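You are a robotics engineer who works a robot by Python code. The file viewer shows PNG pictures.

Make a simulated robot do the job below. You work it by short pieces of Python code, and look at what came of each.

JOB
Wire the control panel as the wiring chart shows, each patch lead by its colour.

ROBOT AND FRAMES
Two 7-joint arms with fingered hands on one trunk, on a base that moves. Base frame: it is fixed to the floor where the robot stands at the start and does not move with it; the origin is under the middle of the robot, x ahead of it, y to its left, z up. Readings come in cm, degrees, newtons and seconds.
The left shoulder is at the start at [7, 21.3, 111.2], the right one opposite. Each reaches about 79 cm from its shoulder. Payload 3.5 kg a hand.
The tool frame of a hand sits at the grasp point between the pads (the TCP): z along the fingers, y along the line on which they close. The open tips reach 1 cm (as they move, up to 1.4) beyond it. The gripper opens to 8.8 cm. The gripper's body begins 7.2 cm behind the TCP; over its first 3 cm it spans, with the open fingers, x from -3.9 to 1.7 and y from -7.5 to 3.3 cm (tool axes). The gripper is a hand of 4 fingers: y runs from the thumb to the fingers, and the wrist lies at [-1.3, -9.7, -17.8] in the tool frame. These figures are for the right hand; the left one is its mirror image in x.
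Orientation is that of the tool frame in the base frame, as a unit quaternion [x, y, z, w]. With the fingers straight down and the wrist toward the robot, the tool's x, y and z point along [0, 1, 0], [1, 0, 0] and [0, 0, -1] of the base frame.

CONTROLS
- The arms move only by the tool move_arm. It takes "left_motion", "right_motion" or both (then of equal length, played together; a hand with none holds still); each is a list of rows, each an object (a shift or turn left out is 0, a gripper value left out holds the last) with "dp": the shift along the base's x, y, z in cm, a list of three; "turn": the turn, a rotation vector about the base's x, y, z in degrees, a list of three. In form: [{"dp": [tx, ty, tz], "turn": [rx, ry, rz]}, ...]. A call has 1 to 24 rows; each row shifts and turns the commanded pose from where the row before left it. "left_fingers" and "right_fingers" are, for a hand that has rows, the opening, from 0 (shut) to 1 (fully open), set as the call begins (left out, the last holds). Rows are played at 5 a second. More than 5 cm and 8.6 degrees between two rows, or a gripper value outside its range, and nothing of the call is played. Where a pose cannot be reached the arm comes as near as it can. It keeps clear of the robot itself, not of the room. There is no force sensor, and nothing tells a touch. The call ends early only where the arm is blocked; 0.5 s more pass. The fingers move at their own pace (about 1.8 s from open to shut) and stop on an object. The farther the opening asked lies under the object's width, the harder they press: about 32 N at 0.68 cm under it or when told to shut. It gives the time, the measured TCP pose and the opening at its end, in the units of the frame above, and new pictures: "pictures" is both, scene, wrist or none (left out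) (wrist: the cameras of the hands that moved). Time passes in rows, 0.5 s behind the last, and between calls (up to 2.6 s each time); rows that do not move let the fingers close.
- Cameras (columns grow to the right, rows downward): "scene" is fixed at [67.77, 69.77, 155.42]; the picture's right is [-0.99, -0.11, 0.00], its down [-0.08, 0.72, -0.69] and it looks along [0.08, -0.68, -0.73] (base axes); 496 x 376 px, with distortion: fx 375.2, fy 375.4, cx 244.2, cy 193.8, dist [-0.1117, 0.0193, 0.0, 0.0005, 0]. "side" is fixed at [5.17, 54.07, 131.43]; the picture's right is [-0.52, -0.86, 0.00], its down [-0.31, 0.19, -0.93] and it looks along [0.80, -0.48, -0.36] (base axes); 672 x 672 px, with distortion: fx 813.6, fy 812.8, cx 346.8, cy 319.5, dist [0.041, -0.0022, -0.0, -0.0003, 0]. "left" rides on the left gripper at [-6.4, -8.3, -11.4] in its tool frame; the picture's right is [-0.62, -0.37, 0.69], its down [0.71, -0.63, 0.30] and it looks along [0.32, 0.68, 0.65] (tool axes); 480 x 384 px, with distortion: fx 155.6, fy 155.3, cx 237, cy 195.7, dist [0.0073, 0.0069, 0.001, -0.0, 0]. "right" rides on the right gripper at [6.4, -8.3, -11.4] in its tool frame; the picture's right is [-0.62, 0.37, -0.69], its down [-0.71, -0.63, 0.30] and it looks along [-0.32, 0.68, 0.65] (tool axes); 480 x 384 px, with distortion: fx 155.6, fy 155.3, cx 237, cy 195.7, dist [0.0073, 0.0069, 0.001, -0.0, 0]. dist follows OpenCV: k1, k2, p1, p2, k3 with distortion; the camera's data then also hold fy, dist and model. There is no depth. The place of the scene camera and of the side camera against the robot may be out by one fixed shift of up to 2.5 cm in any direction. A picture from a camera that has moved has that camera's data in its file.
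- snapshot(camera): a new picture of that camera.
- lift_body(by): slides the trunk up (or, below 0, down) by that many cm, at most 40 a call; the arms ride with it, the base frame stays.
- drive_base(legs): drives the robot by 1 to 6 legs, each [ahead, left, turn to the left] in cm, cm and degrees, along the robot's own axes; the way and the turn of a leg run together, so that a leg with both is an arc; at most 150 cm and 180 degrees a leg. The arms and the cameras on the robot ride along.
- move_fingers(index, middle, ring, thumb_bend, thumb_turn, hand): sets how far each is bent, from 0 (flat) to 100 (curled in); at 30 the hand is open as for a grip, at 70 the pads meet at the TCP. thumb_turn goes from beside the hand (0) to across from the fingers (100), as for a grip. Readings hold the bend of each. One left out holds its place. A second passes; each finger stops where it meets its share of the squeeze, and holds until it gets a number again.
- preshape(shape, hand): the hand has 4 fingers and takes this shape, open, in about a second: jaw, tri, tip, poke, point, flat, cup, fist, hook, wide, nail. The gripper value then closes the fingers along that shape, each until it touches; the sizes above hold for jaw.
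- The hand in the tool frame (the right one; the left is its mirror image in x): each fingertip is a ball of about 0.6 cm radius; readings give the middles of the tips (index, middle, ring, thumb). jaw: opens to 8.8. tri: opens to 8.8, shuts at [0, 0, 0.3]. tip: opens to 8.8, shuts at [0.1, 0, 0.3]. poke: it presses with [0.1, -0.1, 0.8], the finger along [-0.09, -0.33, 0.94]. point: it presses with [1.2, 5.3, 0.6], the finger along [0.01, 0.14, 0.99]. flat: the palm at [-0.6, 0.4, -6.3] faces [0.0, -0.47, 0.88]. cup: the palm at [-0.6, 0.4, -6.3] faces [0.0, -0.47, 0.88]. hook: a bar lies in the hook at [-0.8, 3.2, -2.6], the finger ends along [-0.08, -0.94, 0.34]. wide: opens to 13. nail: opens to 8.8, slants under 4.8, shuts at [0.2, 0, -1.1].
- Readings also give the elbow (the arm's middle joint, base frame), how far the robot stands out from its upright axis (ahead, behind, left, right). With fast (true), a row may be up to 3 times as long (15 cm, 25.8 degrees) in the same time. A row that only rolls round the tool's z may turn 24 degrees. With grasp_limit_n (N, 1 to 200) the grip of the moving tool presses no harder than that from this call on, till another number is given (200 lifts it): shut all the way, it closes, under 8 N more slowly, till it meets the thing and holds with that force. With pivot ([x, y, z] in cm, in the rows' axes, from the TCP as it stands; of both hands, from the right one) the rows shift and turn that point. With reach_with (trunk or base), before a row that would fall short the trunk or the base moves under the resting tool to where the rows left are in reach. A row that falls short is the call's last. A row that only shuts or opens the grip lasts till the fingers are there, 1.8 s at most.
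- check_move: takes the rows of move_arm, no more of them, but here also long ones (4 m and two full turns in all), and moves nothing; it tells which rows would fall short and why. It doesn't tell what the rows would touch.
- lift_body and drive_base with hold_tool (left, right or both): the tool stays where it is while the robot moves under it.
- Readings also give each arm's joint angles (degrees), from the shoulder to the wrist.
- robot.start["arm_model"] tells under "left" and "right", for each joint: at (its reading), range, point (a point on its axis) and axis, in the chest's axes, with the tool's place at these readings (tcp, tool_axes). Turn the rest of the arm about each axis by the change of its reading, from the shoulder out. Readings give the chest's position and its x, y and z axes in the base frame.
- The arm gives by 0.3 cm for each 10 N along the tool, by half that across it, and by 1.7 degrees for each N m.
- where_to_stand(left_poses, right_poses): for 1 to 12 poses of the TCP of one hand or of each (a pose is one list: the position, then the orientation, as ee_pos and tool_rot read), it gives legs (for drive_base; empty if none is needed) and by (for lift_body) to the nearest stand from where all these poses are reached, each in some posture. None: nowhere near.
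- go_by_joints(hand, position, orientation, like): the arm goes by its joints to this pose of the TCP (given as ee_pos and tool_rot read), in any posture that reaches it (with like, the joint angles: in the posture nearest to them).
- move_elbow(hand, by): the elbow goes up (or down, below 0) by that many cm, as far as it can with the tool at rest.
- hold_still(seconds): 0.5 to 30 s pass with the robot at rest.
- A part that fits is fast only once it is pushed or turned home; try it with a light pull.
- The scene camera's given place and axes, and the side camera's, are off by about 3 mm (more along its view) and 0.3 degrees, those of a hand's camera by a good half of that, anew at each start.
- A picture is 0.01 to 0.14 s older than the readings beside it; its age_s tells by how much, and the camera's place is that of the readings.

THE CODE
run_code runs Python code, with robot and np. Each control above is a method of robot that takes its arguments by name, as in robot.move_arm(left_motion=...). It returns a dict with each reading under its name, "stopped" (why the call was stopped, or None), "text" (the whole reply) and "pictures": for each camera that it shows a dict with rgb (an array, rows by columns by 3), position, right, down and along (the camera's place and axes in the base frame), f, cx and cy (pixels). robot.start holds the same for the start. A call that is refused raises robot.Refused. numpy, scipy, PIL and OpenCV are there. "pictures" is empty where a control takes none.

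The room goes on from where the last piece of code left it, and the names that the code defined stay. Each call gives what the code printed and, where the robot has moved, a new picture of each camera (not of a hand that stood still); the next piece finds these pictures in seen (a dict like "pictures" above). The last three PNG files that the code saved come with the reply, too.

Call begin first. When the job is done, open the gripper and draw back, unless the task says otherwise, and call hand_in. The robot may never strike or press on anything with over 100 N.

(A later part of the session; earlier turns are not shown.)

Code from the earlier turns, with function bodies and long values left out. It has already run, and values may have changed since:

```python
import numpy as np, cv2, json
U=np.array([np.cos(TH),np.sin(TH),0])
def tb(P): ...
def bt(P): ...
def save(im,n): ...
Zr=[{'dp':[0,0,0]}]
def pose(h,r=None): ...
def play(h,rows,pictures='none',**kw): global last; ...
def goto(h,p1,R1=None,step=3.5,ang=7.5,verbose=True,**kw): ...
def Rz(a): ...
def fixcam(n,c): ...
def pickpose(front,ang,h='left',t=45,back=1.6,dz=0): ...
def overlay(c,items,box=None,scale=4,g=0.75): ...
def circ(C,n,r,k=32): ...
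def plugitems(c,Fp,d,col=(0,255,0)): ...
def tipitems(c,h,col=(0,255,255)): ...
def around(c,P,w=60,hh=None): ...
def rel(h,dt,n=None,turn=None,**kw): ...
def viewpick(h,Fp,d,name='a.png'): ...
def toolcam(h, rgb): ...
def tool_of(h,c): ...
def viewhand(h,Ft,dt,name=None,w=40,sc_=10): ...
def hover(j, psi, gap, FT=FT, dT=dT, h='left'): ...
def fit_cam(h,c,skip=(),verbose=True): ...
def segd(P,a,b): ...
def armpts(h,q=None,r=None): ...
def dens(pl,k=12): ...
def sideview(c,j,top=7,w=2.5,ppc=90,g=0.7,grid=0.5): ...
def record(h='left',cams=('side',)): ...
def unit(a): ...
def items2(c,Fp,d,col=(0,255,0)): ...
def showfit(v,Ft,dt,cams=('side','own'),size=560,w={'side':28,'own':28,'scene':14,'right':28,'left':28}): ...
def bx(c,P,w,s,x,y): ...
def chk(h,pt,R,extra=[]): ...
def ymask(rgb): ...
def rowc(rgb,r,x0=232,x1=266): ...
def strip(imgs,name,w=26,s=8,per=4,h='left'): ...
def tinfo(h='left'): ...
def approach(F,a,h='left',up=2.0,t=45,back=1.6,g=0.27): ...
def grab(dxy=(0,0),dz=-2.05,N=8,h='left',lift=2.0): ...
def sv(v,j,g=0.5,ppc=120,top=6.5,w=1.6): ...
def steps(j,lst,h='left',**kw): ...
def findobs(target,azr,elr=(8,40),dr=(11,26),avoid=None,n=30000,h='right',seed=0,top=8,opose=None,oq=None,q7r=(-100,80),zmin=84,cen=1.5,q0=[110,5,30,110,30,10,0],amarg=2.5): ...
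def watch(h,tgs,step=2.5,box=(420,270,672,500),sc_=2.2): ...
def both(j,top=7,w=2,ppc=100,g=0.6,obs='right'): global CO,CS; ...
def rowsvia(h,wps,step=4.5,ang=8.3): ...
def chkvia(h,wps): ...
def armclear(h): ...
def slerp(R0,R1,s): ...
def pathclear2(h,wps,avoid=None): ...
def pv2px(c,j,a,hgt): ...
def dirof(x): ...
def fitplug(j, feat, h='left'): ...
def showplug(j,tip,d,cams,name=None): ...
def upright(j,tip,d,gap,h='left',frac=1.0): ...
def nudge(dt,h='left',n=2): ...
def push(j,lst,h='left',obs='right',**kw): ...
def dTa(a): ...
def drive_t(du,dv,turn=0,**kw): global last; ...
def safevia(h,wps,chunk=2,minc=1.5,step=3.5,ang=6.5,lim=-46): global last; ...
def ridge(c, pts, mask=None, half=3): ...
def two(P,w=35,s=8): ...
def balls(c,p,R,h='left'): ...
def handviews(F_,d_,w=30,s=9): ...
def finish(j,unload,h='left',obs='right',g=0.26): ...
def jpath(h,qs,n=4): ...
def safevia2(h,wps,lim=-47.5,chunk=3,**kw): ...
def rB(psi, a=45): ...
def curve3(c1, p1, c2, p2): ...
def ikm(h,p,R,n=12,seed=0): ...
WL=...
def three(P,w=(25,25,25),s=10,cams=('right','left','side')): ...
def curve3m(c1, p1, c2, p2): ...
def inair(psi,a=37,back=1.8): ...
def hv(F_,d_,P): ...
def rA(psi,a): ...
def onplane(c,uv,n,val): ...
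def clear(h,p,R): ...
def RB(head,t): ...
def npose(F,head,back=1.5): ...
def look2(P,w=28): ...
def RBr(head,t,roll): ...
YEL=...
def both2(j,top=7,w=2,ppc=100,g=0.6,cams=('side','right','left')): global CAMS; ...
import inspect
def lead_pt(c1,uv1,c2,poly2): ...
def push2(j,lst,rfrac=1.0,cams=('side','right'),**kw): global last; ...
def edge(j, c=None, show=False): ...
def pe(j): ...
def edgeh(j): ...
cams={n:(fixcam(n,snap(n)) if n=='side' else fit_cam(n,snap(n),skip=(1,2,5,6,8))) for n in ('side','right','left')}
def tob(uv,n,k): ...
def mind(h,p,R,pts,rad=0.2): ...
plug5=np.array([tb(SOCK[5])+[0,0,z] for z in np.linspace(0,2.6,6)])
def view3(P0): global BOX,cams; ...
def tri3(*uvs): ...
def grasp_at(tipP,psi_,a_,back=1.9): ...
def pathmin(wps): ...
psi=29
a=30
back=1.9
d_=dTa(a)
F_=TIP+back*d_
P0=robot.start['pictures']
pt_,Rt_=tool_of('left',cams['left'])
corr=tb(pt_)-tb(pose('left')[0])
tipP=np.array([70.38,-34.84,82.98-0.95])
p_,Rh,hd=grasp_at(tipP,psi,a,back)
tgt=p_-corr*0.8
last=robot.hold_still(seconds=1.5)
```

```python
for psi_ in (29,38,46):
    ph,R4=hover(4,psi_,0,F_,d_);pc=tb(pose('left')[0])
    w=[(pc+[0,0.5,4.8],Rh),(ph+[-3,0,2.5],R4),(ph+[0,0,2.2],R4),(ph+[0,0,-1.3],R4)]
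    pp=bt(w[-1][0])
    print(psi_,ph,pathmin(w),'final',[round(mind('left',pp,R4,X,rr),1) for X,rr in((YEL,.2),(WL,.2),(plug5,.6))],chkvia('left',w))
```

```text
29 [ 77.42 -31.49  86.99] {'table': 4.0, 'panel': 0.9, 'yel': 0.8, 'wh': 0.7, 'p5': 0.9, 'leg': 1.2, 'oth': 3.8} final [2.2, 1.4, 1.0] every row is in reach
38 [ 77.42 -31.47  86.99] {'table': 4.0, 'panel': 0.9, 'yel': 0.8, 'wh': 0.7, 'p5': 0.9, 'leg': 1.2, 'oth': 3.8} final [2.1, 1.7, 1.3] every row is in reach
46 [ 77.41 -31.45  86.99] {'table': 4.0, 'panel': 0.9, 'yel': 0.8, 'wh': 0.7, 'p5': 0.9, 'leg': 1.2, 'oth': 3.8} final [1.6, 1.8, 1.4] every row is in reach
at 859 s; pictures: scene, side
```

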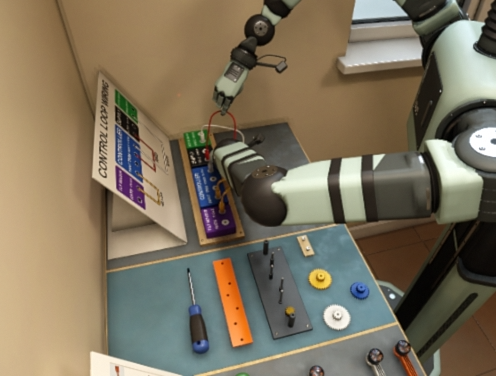

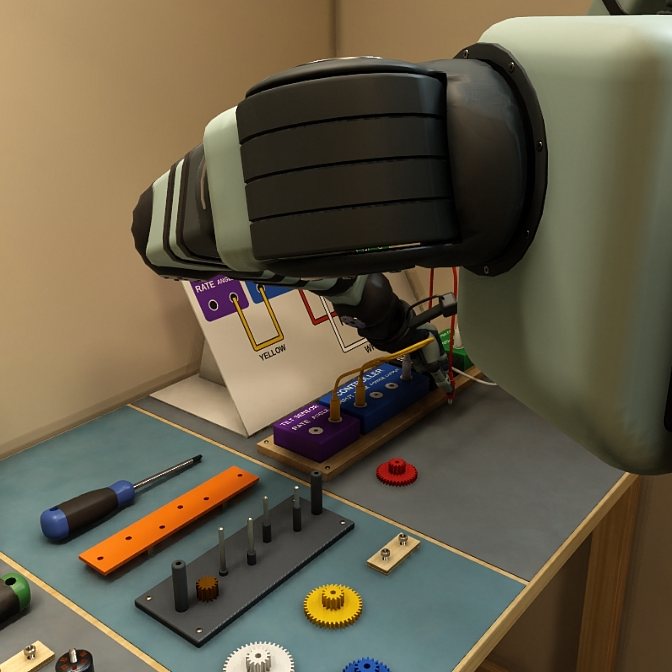

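```python
psi=36;ph,R4=hover(4,psi,0,F_,d_);pc=tb(pose('left')[0]);hd=tb(Rz(psi)@(-U))
w=[(pc+[0.5,1.2,3.6],Rh),(ph+[-3,0.1,1.8],R4),(ph+[0,0,1.2],R4)]
print(pathmin(w))
for pt,R in w:
    goto('left',bt(pt),R,step=1.0,ang=3,verbose=False);print(tb(pose('left')[0]),tinfo('left'))
    if last['left_finger_gap']<0.4: break
nudge([0,-0.1,-0.5]);play('left',Zr)
save(both2(4,top=6.5,w=1.7,ppc=130,g=0.5),'a.png');print(tinfo('left'),tinfo('right'))
```

```text
{'table': 4.0, 'panel': 1.6, 'yel': 0.8, 'wh': 0.7, 'p5': 0.9, 'leg': 2.1, 'oth': 5.3}
[ 71.15 -33.84  88.63] (860.6, 0.76, [-0.03, 0.78, 0.26], [0.06, -1.31, 0.2])
[ 74.38 -31.4   88.73] (862.0, 0.77, [-0.03, 0.78, 0.26], [-0.02, -1.13, 0.18])
[ 77.59 -31.58  88.06] (863.3, 0.69, [-0.03, 0.78, 0.26], [-0.1, -1.17, 0.16])
(864.2, 0.69, [-0.03, 0.78, 0.26], [-0.1, -1.17, 0.16]) (864.2, 0.0, [0.15, 0.53, 0.35], [0.03, -0.6, 0.44])
at 864 s; pictures: scene, left, side, a.png
```

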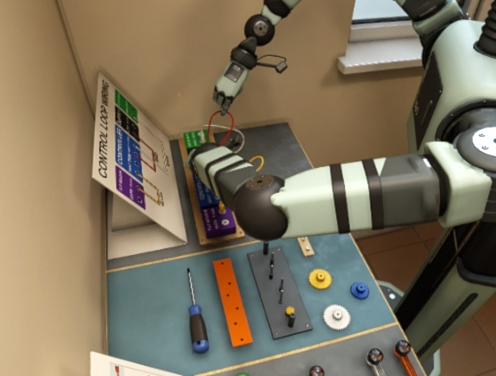

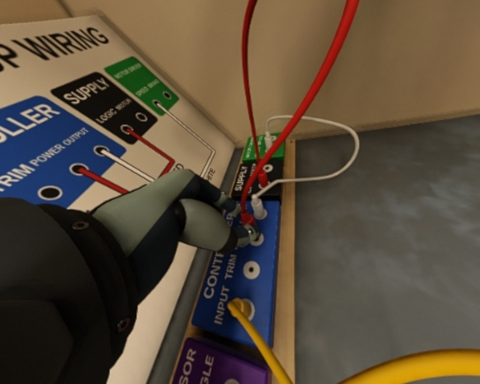

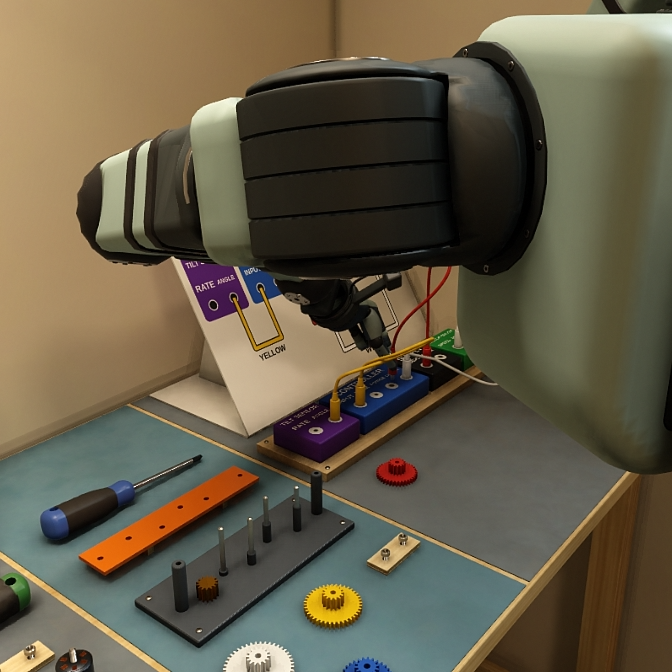

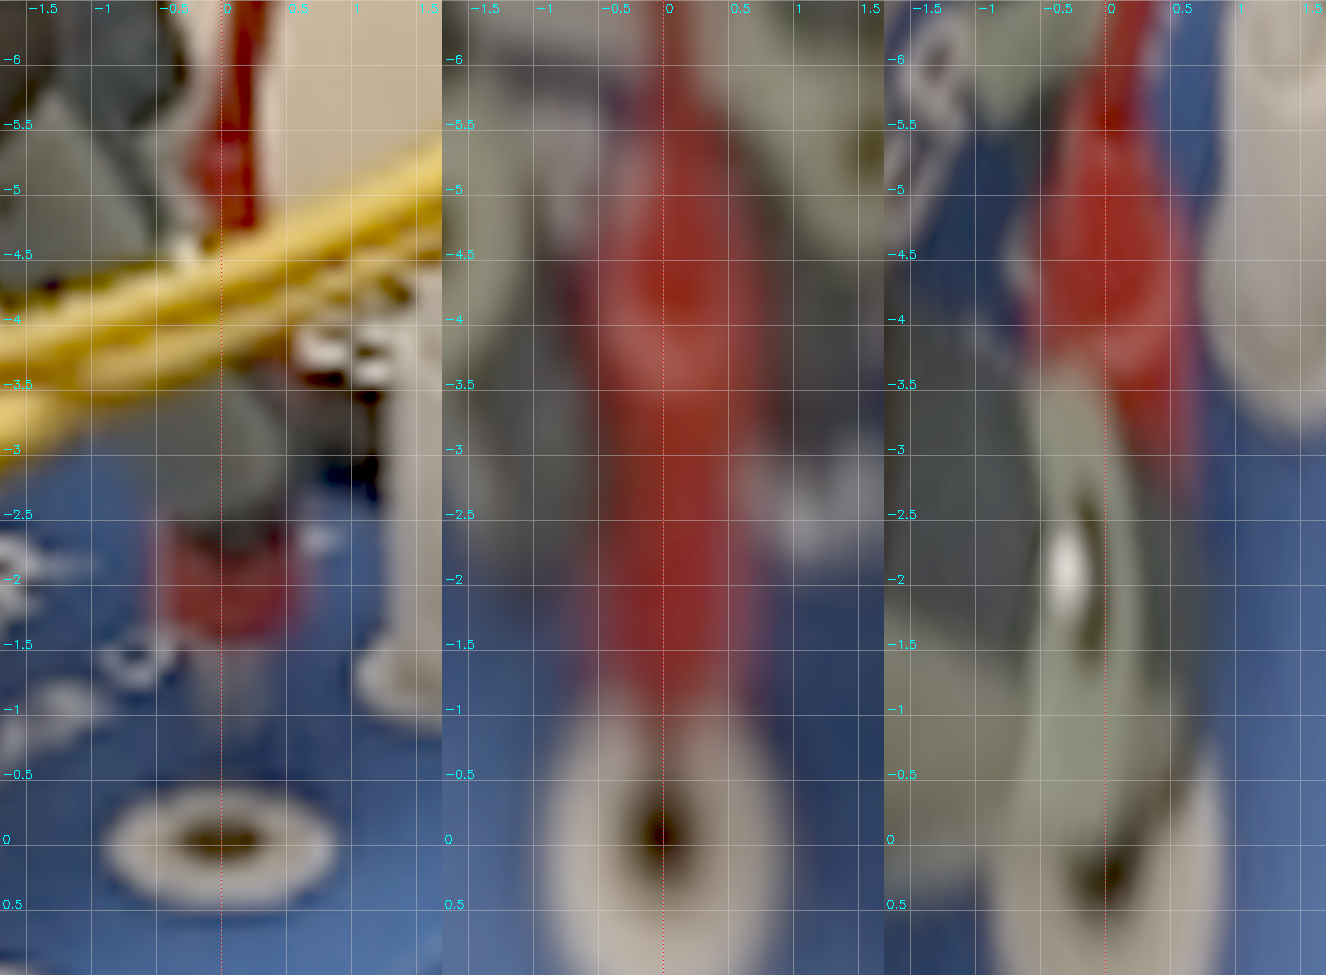

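```python
def stepj(j,sts,**kw):
    ims=[]
    for st in sts:
        play('left',[{'dp':(bt(st)/2).tolist()}]*2+Zr,**kw)
        ims.append(both2(j,top=5.5,w=1.1,ppc=110,g=0.5));print(st,tb(pose('left')[0]),tinfo('left'),edgeh(j))
        if last['left_finger_gap']<0.5: break
    save(np.hstack(ims),'a.png')
stepj(4,[[0.03,0.06,-0.35],[0,0,-0.3]])
```

```text
[0.03, 0.06, -0.35] [ 77.58 -31.61  87.36] (864.9, 0.69, [-0.03, 0.78, 0.26], [0.0, -1.03, 0.13]) -0.2
[0, 0, -0.3] [ 77.54 -31.51  87.  ] (865.6, 0.69, [-0.03, 0.78, 0.26], [0.0, -1.03, 0.13]) -0.184
at 866 s; pictures: scene, left, side, a.png
```

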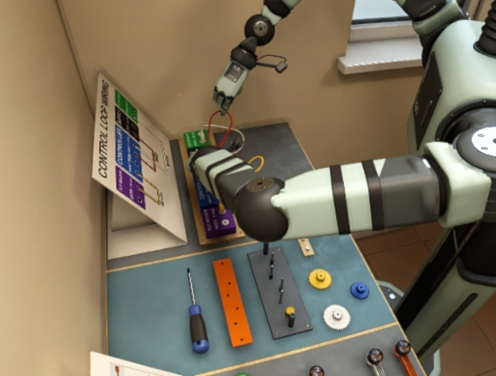

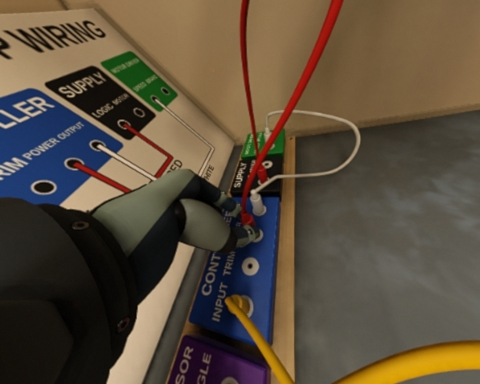

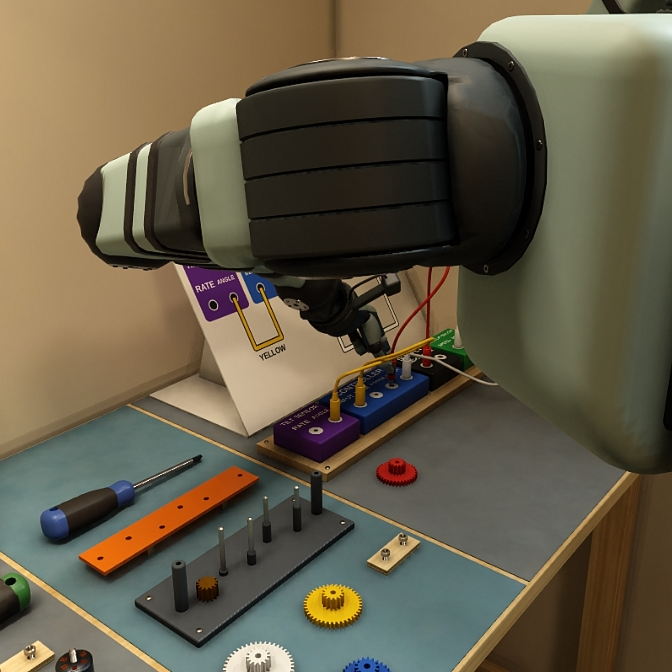

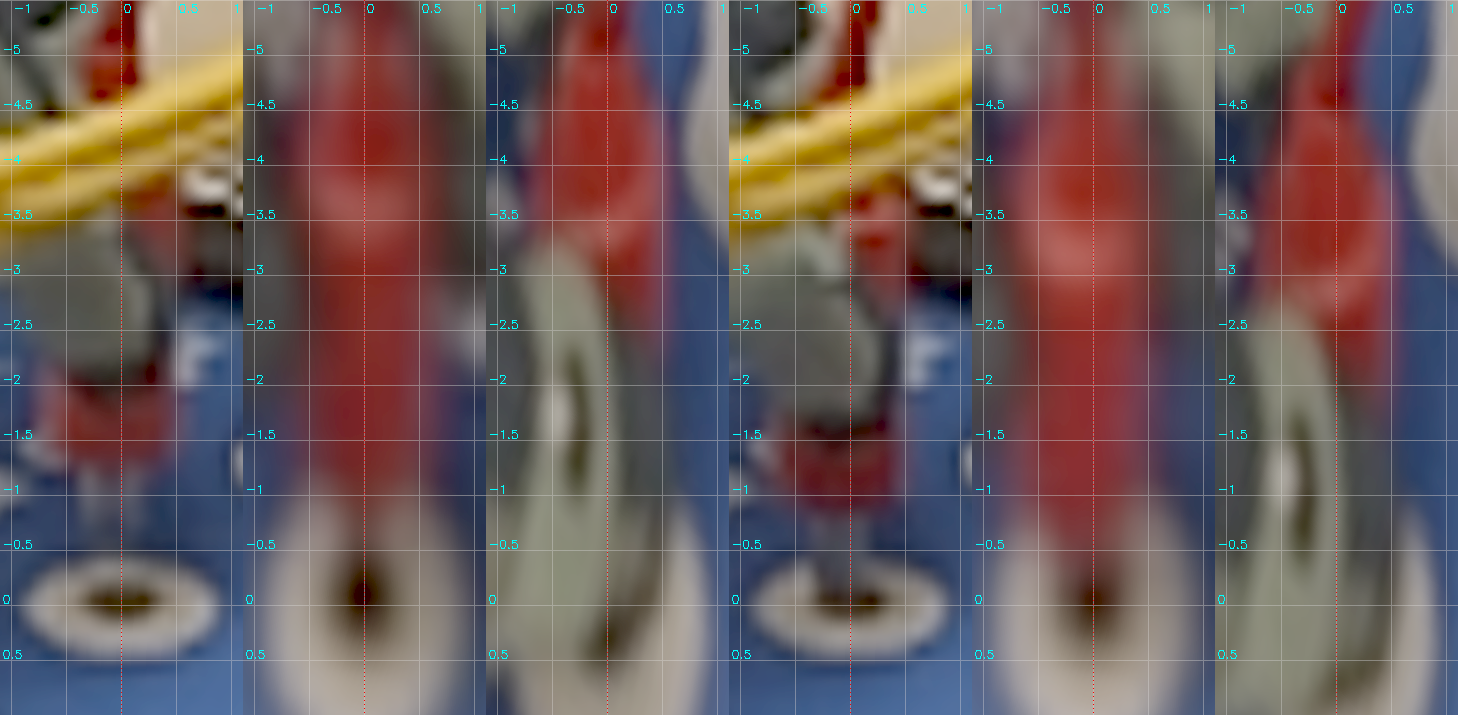

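```python
stepj(4,[[-0.09,-0.04,-0.02],[0,0,-0.25]])
```

```text
[-0.09, -0.04, -0.02] [ 77.38 -31.62  87.04] (866.3, 0.69, [-0.03, 0.78, 0.26], [0.0, -1.03, 0.13]) -0.18
[0, 0, -0.25] [ 77.41 -31.51  86.82] (867.0, 0.69, [-0.03, 0.78, 0.26], [0.0, -1.03, 0.13]) -0.183
at 867 s; pictures: scene, side, a.png
```

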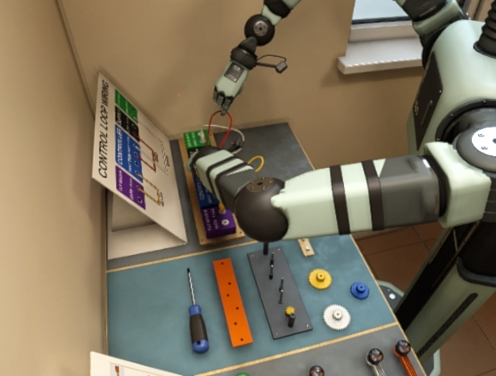

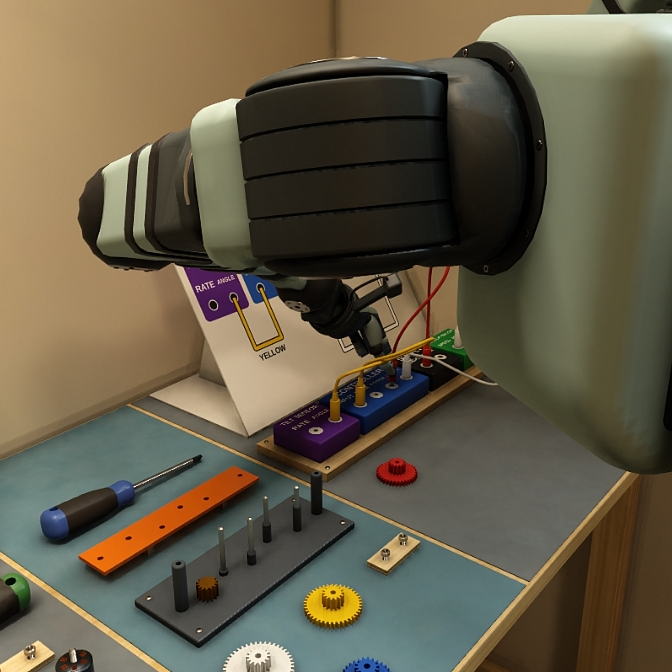

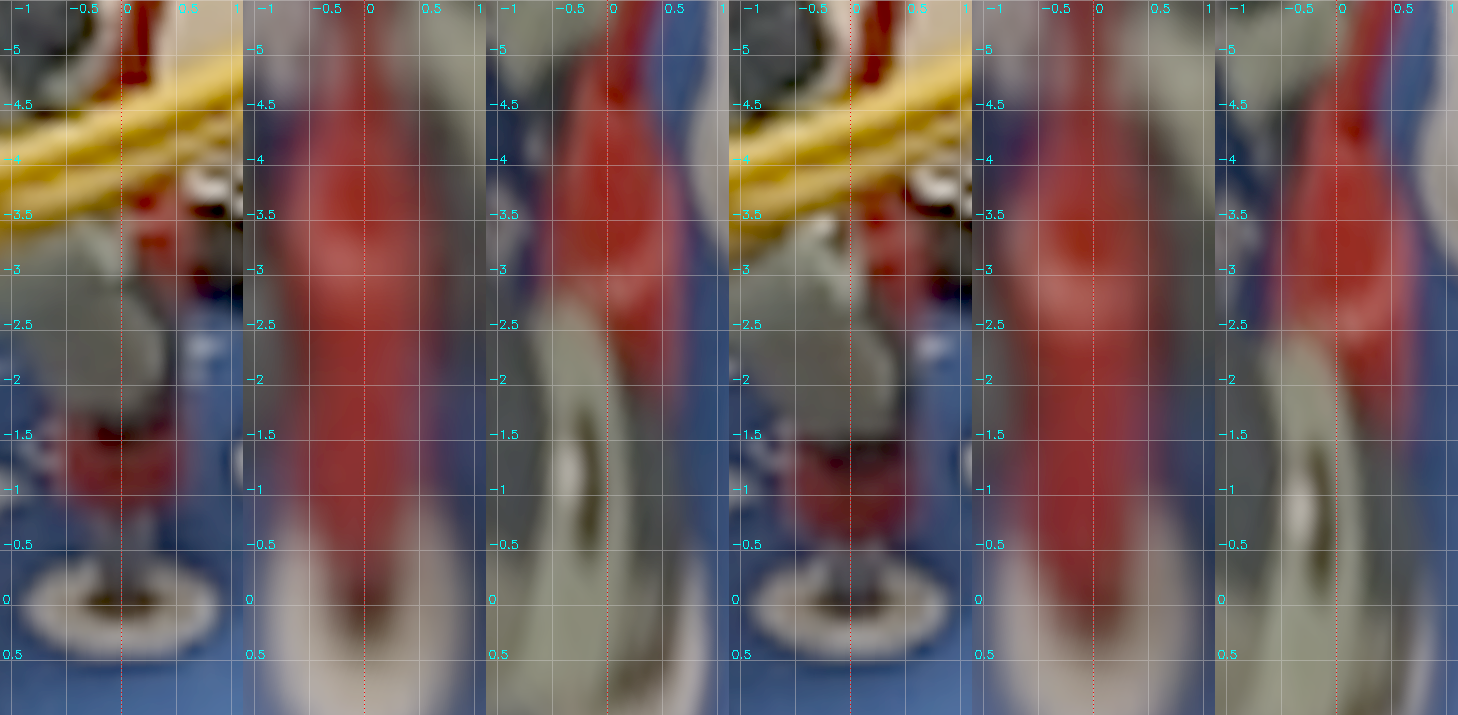

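```python
stepj(4,[[0.02,0.0,-0.3],[0.0,0.05,-0.3]],grasp_limit_n=12,left_fingers=0)
```

```text
[0.02, 0.0, -0.3] [ 77.39 -31.73  86.62] (867.7, 0.62, [-0.23, 0.82, 0.41], [-0.11, -1.08, 0.14]) -0.188
[0.0, 0.05, -0.3] [ 77.42 -31.56  86.46] (868.4, 0.66, [-0.23, 0.82, 0.41], [-0.11, -1.08, 0.14]) -0.173
at 868 s; pictures: scene, left, side, a.png
```

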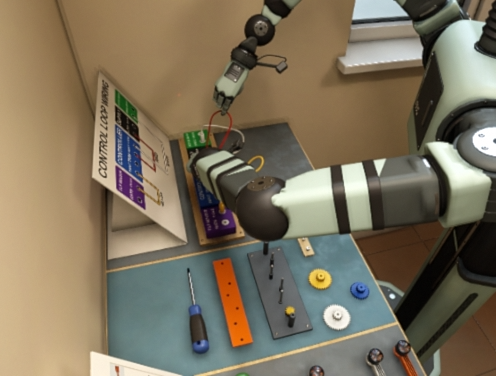

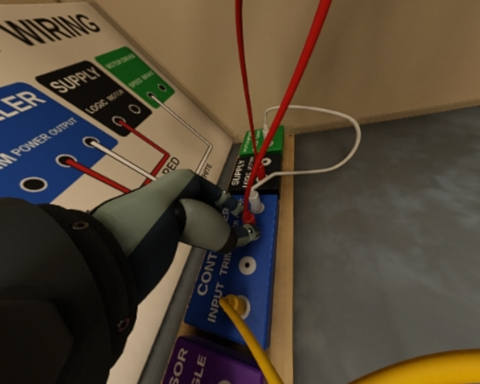

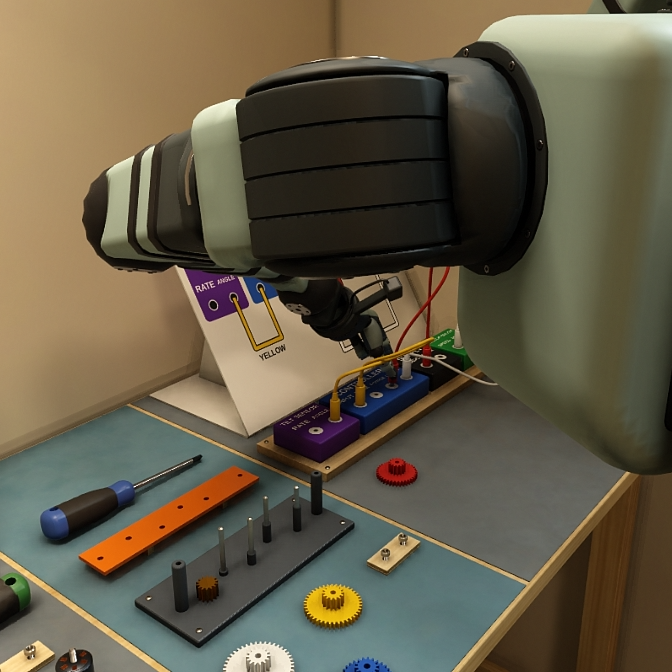

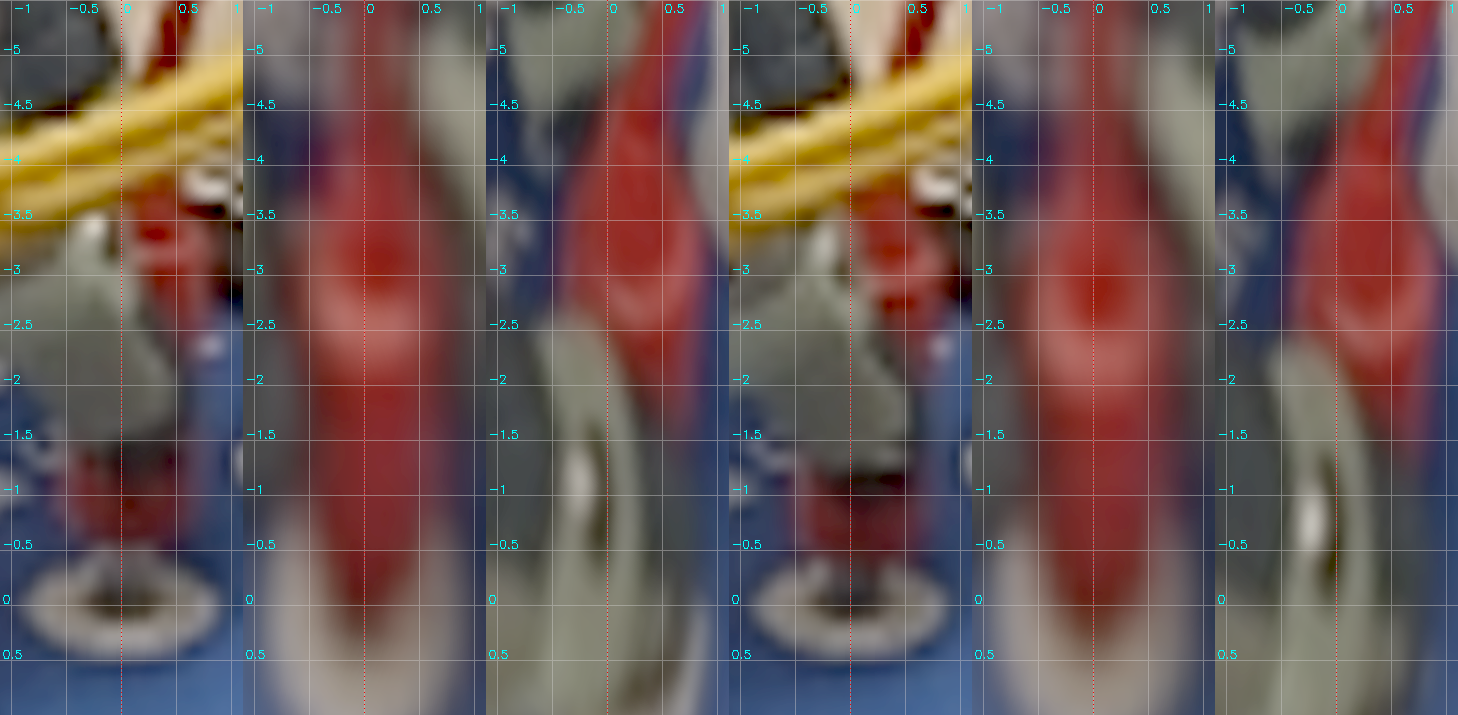

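```python
stepj(4,[[0.2,0.1,-0.1],[0.04,0.06,-0.25]],grasp_limit_n=14,left_fingers=0)
```

```text
[0.2, 0.1, -0.1] [ 77.54 -31.48  86.15] (869.1, 0.61, [-0.23, 0.82, 0.41], [-0.22, -1.0, 0.2]) -0.167
[0.04, 0.06, -0.25] [ 77.75 -31.48  86.32] (869.8, 0.61, [-0.23, 0.82, 0.41], [-0.22, -1.0, 0.2]) -0.169
at 870 s; pictures: scene, side, a.png
```

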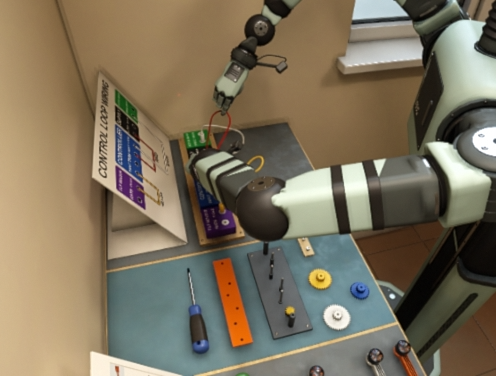

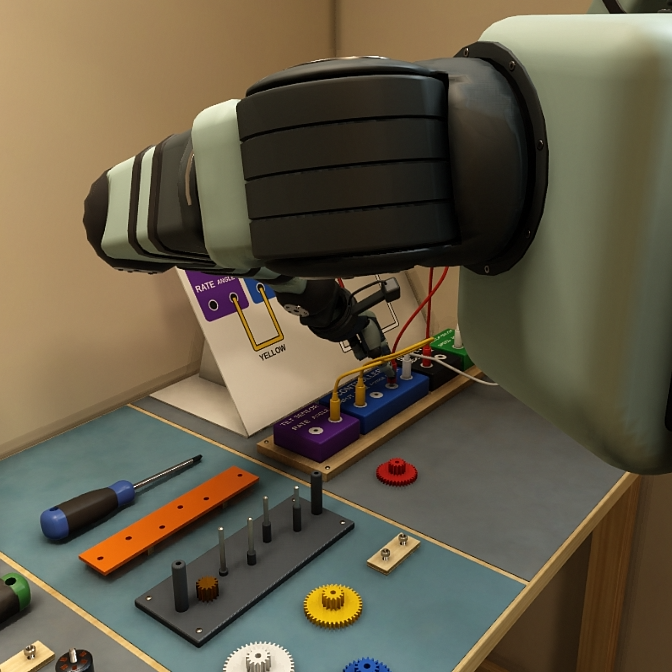

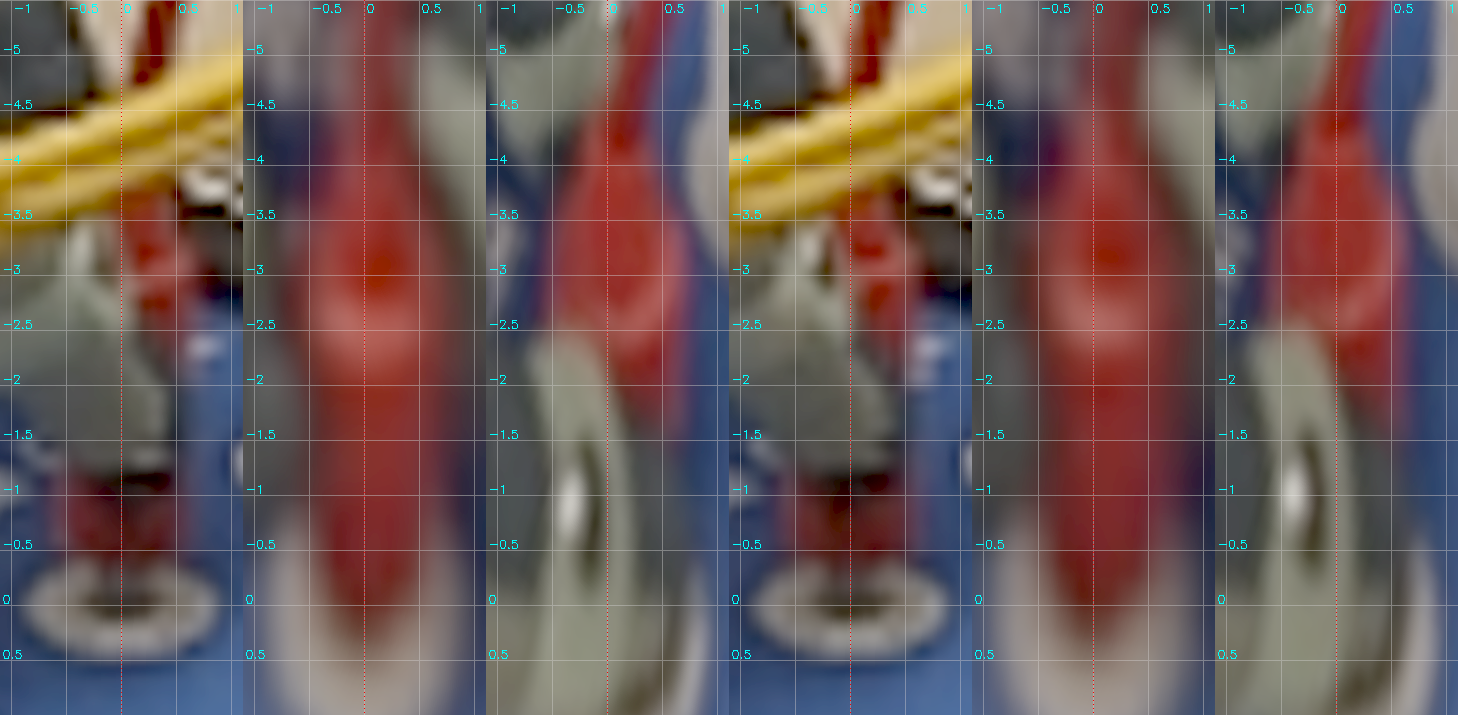

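```python
stepj(4,[[0.0,0.08,-0.22],[0.0,0.06,-0.22]],grasp_limit_n=18,left_fingers=0)
```

```text
[0.0, 0.08, -0.22] [ 77.8  -31.47  86.23] (870.5, 0.56, [-0.11, 0.78, 0.44], [-0.4, -1.04, 0.19]) -0.17
[0.0, 0.06, -0.22] [ 77.81 -31.45  86.19] (871.2, 0.56, [-0.11, 0.78, 0.44], [-0.4, -1.04, 0.19]) -0.166
at 871 s; pictures: scene, side, a.png
```

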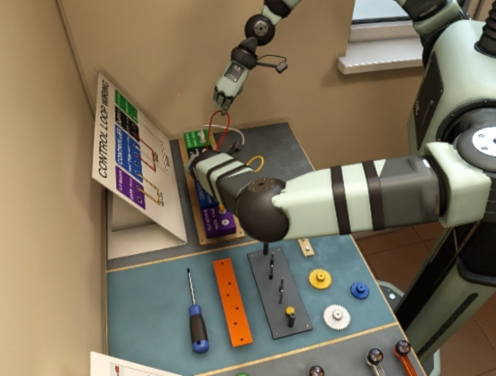

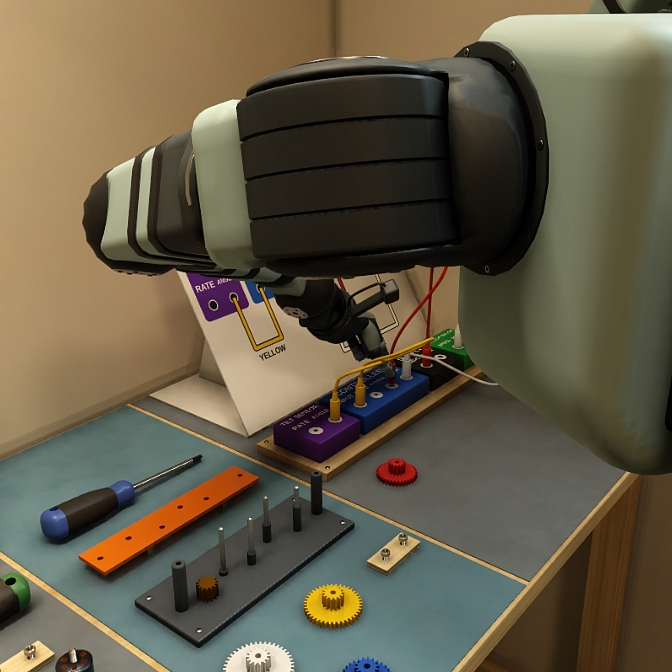

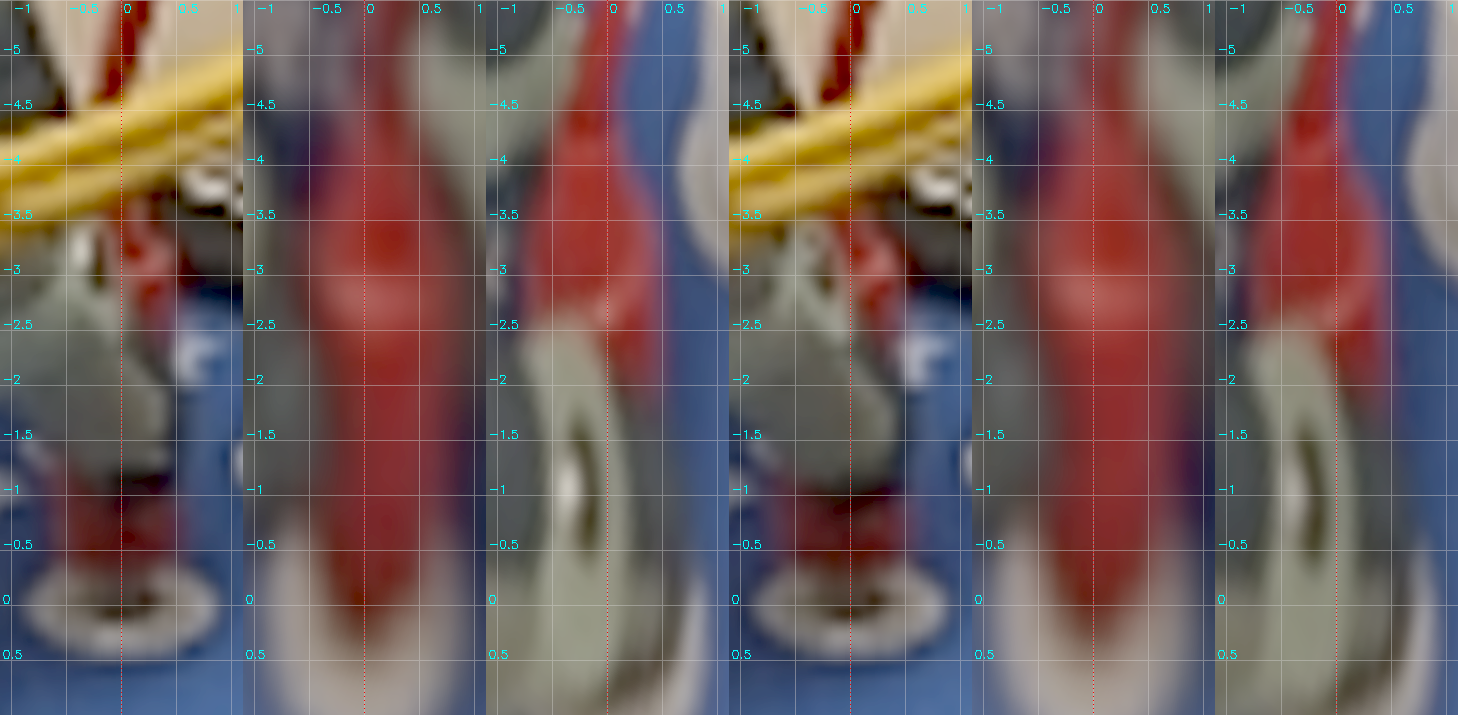

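```python
stepj(4,[[-0.2,0.1,-0.05]],grasp_limit_n=18,left_fingers=0)
```

```text
[-0.2, 0.1, -0.05] [ 77.65 -31.61  86.1 ] (871.9, 0.45, [-0.11, 0.78, 0.44], [-0.32, -1.02, 0.2]) -0.158
at 872 s; pictures: scene, side, a.png
```

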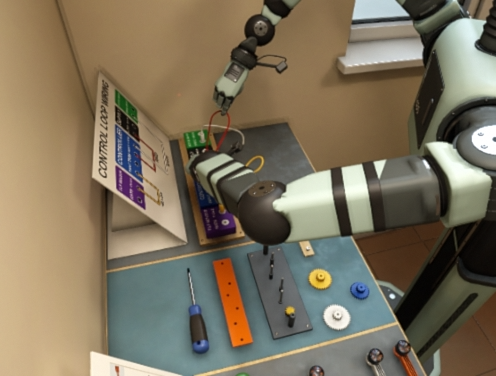

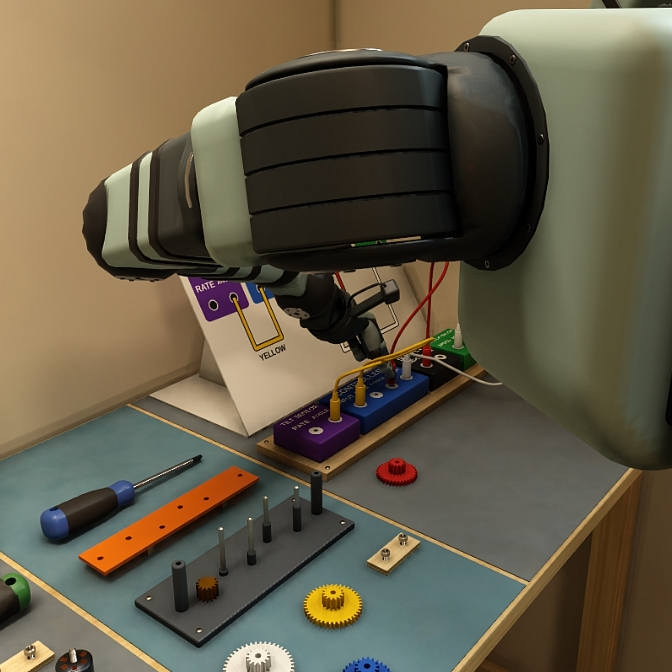

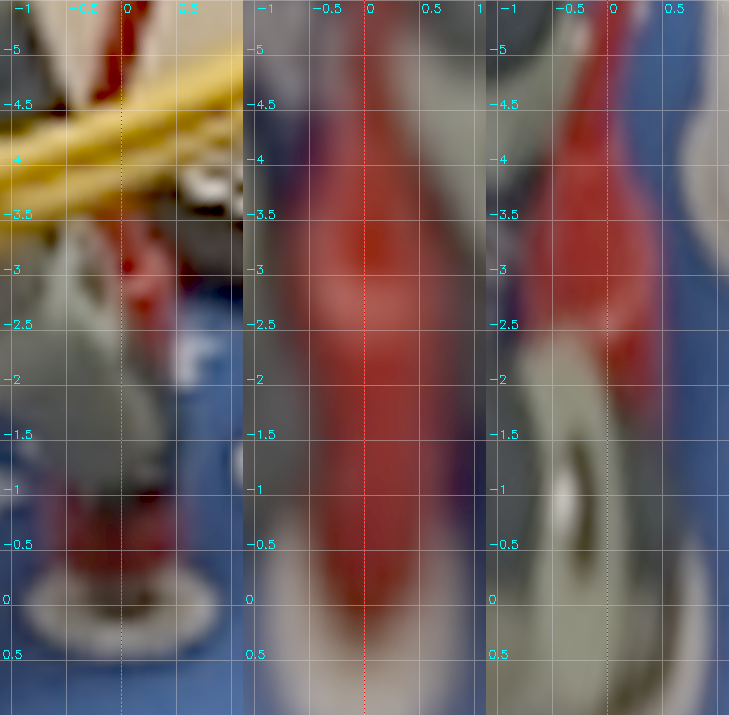

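```python
stepj(4,[[-0.16,0.02,-0.05]],grasp_limit_n=18,left_fingers=0)
```

```text
[-0.16, 0.02, -0.05] [ 77.52 -31.32  86.08] (872.7, 0.54, [-0.11, 0.78, 0.44], [0.0, -0.96, 0.23]) -0.149
at 873 s; pictures: scene, side, a.png
```

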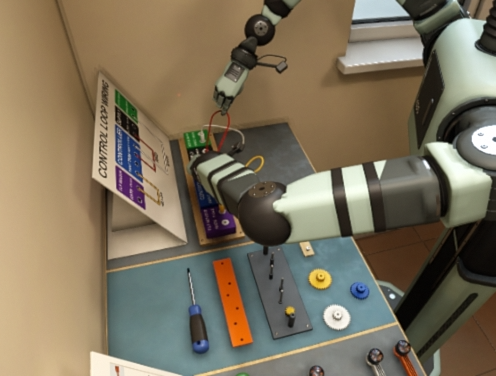

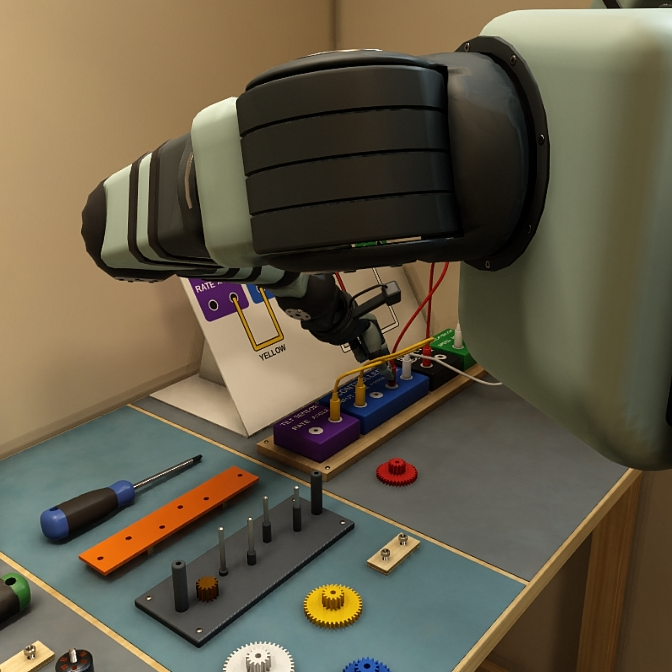

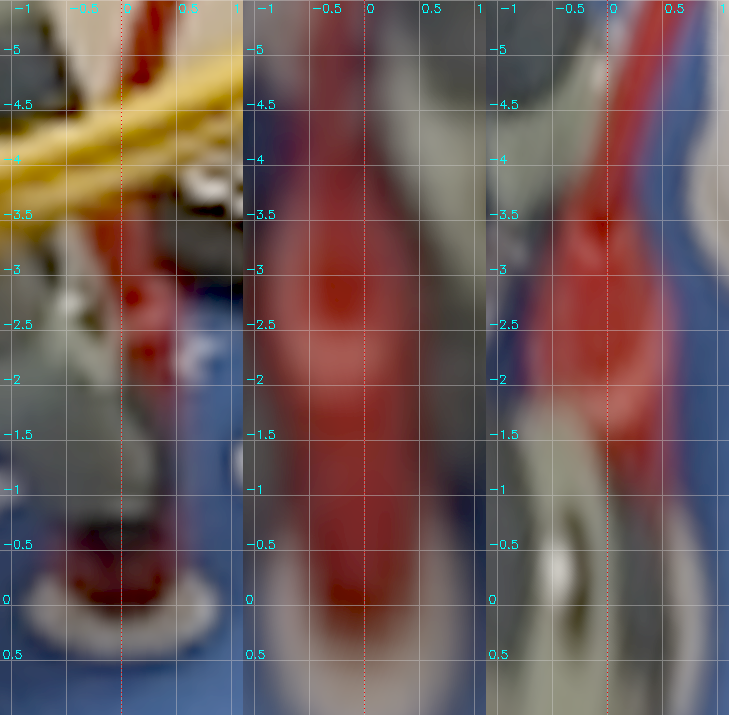

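```python
stepj(4,[[0.0,-0.17,-0.08]],grasp_limit_n=18,left_fingers=0);pe(4)
```

```text
[0.0, -0.17, -0.08] [ 77.41 -31.54  85.88] (873.3, 0.54, [-0.11, 0.78, 0.44], [0.11, -0.96, 0.19]) -0.173
4 [2, 2, 3, 3, 4, 3, 2, 0, 2, 4, 7, 19, 34, 49, 50, 48, 47, 42, 38, 34, 39, 45]
at 873 s; pictures: scene, side, a.png
```

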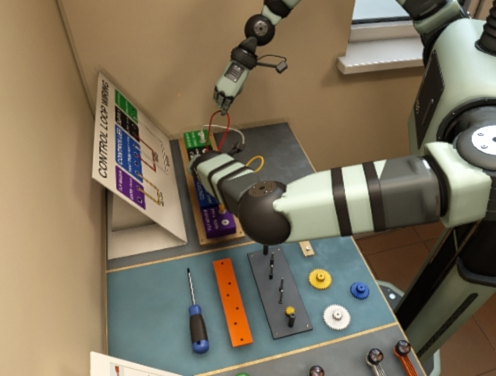

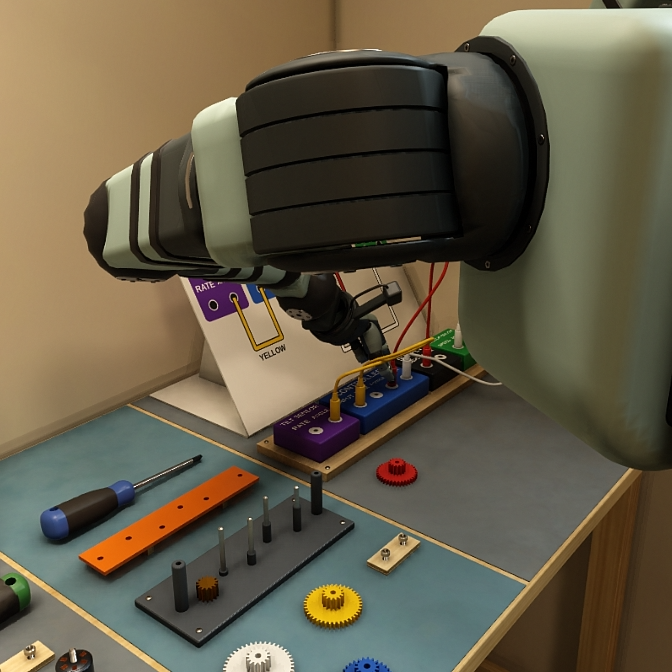

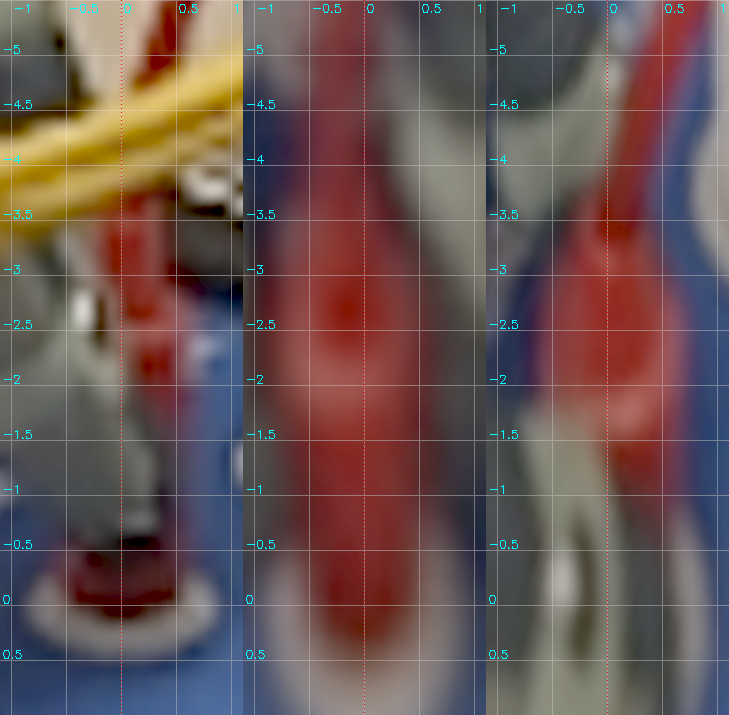

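```python
stepj(4,[[0.03,-0.08,-0.17]],grasp_limit_n=18,left_fingers=0);pe(4)
```

```text
[0.03, -0.08, -0.17] [ 77.41 -31.51  85.67] (874.0, 0.54, [-0.07, 0.75, 0.39], [-0.07, -1.03, 0.18]) -0.288
4 [3, 3, 3, 3, 3, 3, 2, 2, 2, 1, 0, 6, 13, 21, 33, 46, 57, 51, 44, 38, 43, 48]
at 874 s; pictures: scene, side, a.png
```

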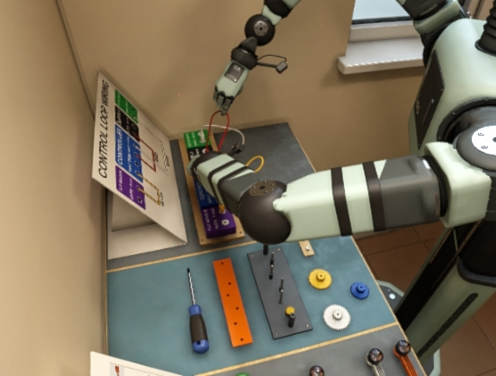

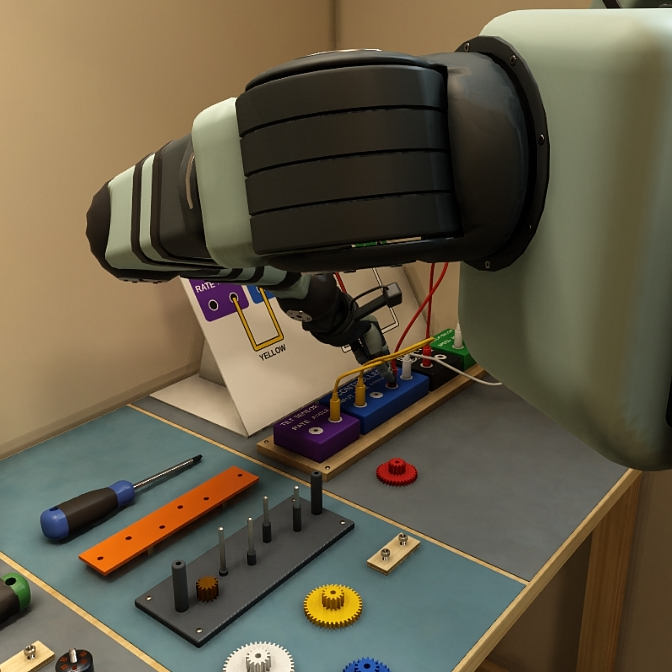

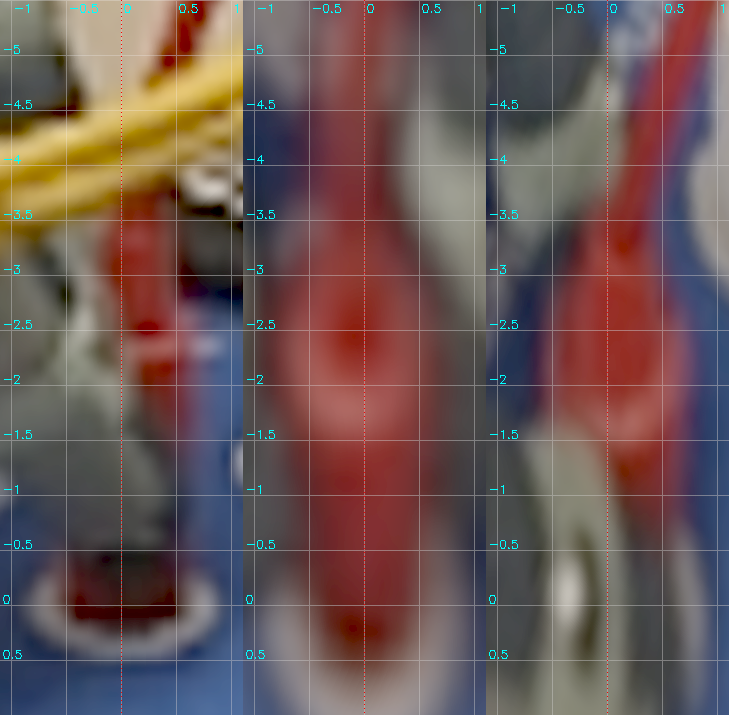

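```python
ims=[]
for st,g in (([0.0,-0.08,0.35],14),([0.0,-0.08,0.3],10),([0,0,0.3],10)):
    play('left',[{'dp':(bt(st)/2).tolist()}]*2+Zr,grasp_limit_n=g,left_fingers=0)
    ims.append(both2(4,top=5.5,w=1.1,ppc=110,g=0.5,cams=('side','right')));print(tb(pose('left')[0]),tinfo('left'),edgeh(4))
    if edgeh(4)>-0.22 or last['left_finger_gap']<0.35: break
save(np.hstack(ims),'a.png')
```

```text
[ 77.42 -31.55  85.7 ] (874.8, 0.55, [-0.07, 0.77, 0.32], [0.0, -1.11, 0.22]) -0.282
[ 77.4  -31.51  85.75] (875.6, 0.72, [-0.07, 0.77, 0.32], [0.0, -1.11, 0.22]) -0.283
[ 77.4  -31.46  85.79] (876.4, 0.73, [-0.32, 0.79, 0.38], [0.0, -1.11, 0.22]) -0.283
at 876 s; pictures: scene, side, a.png
```

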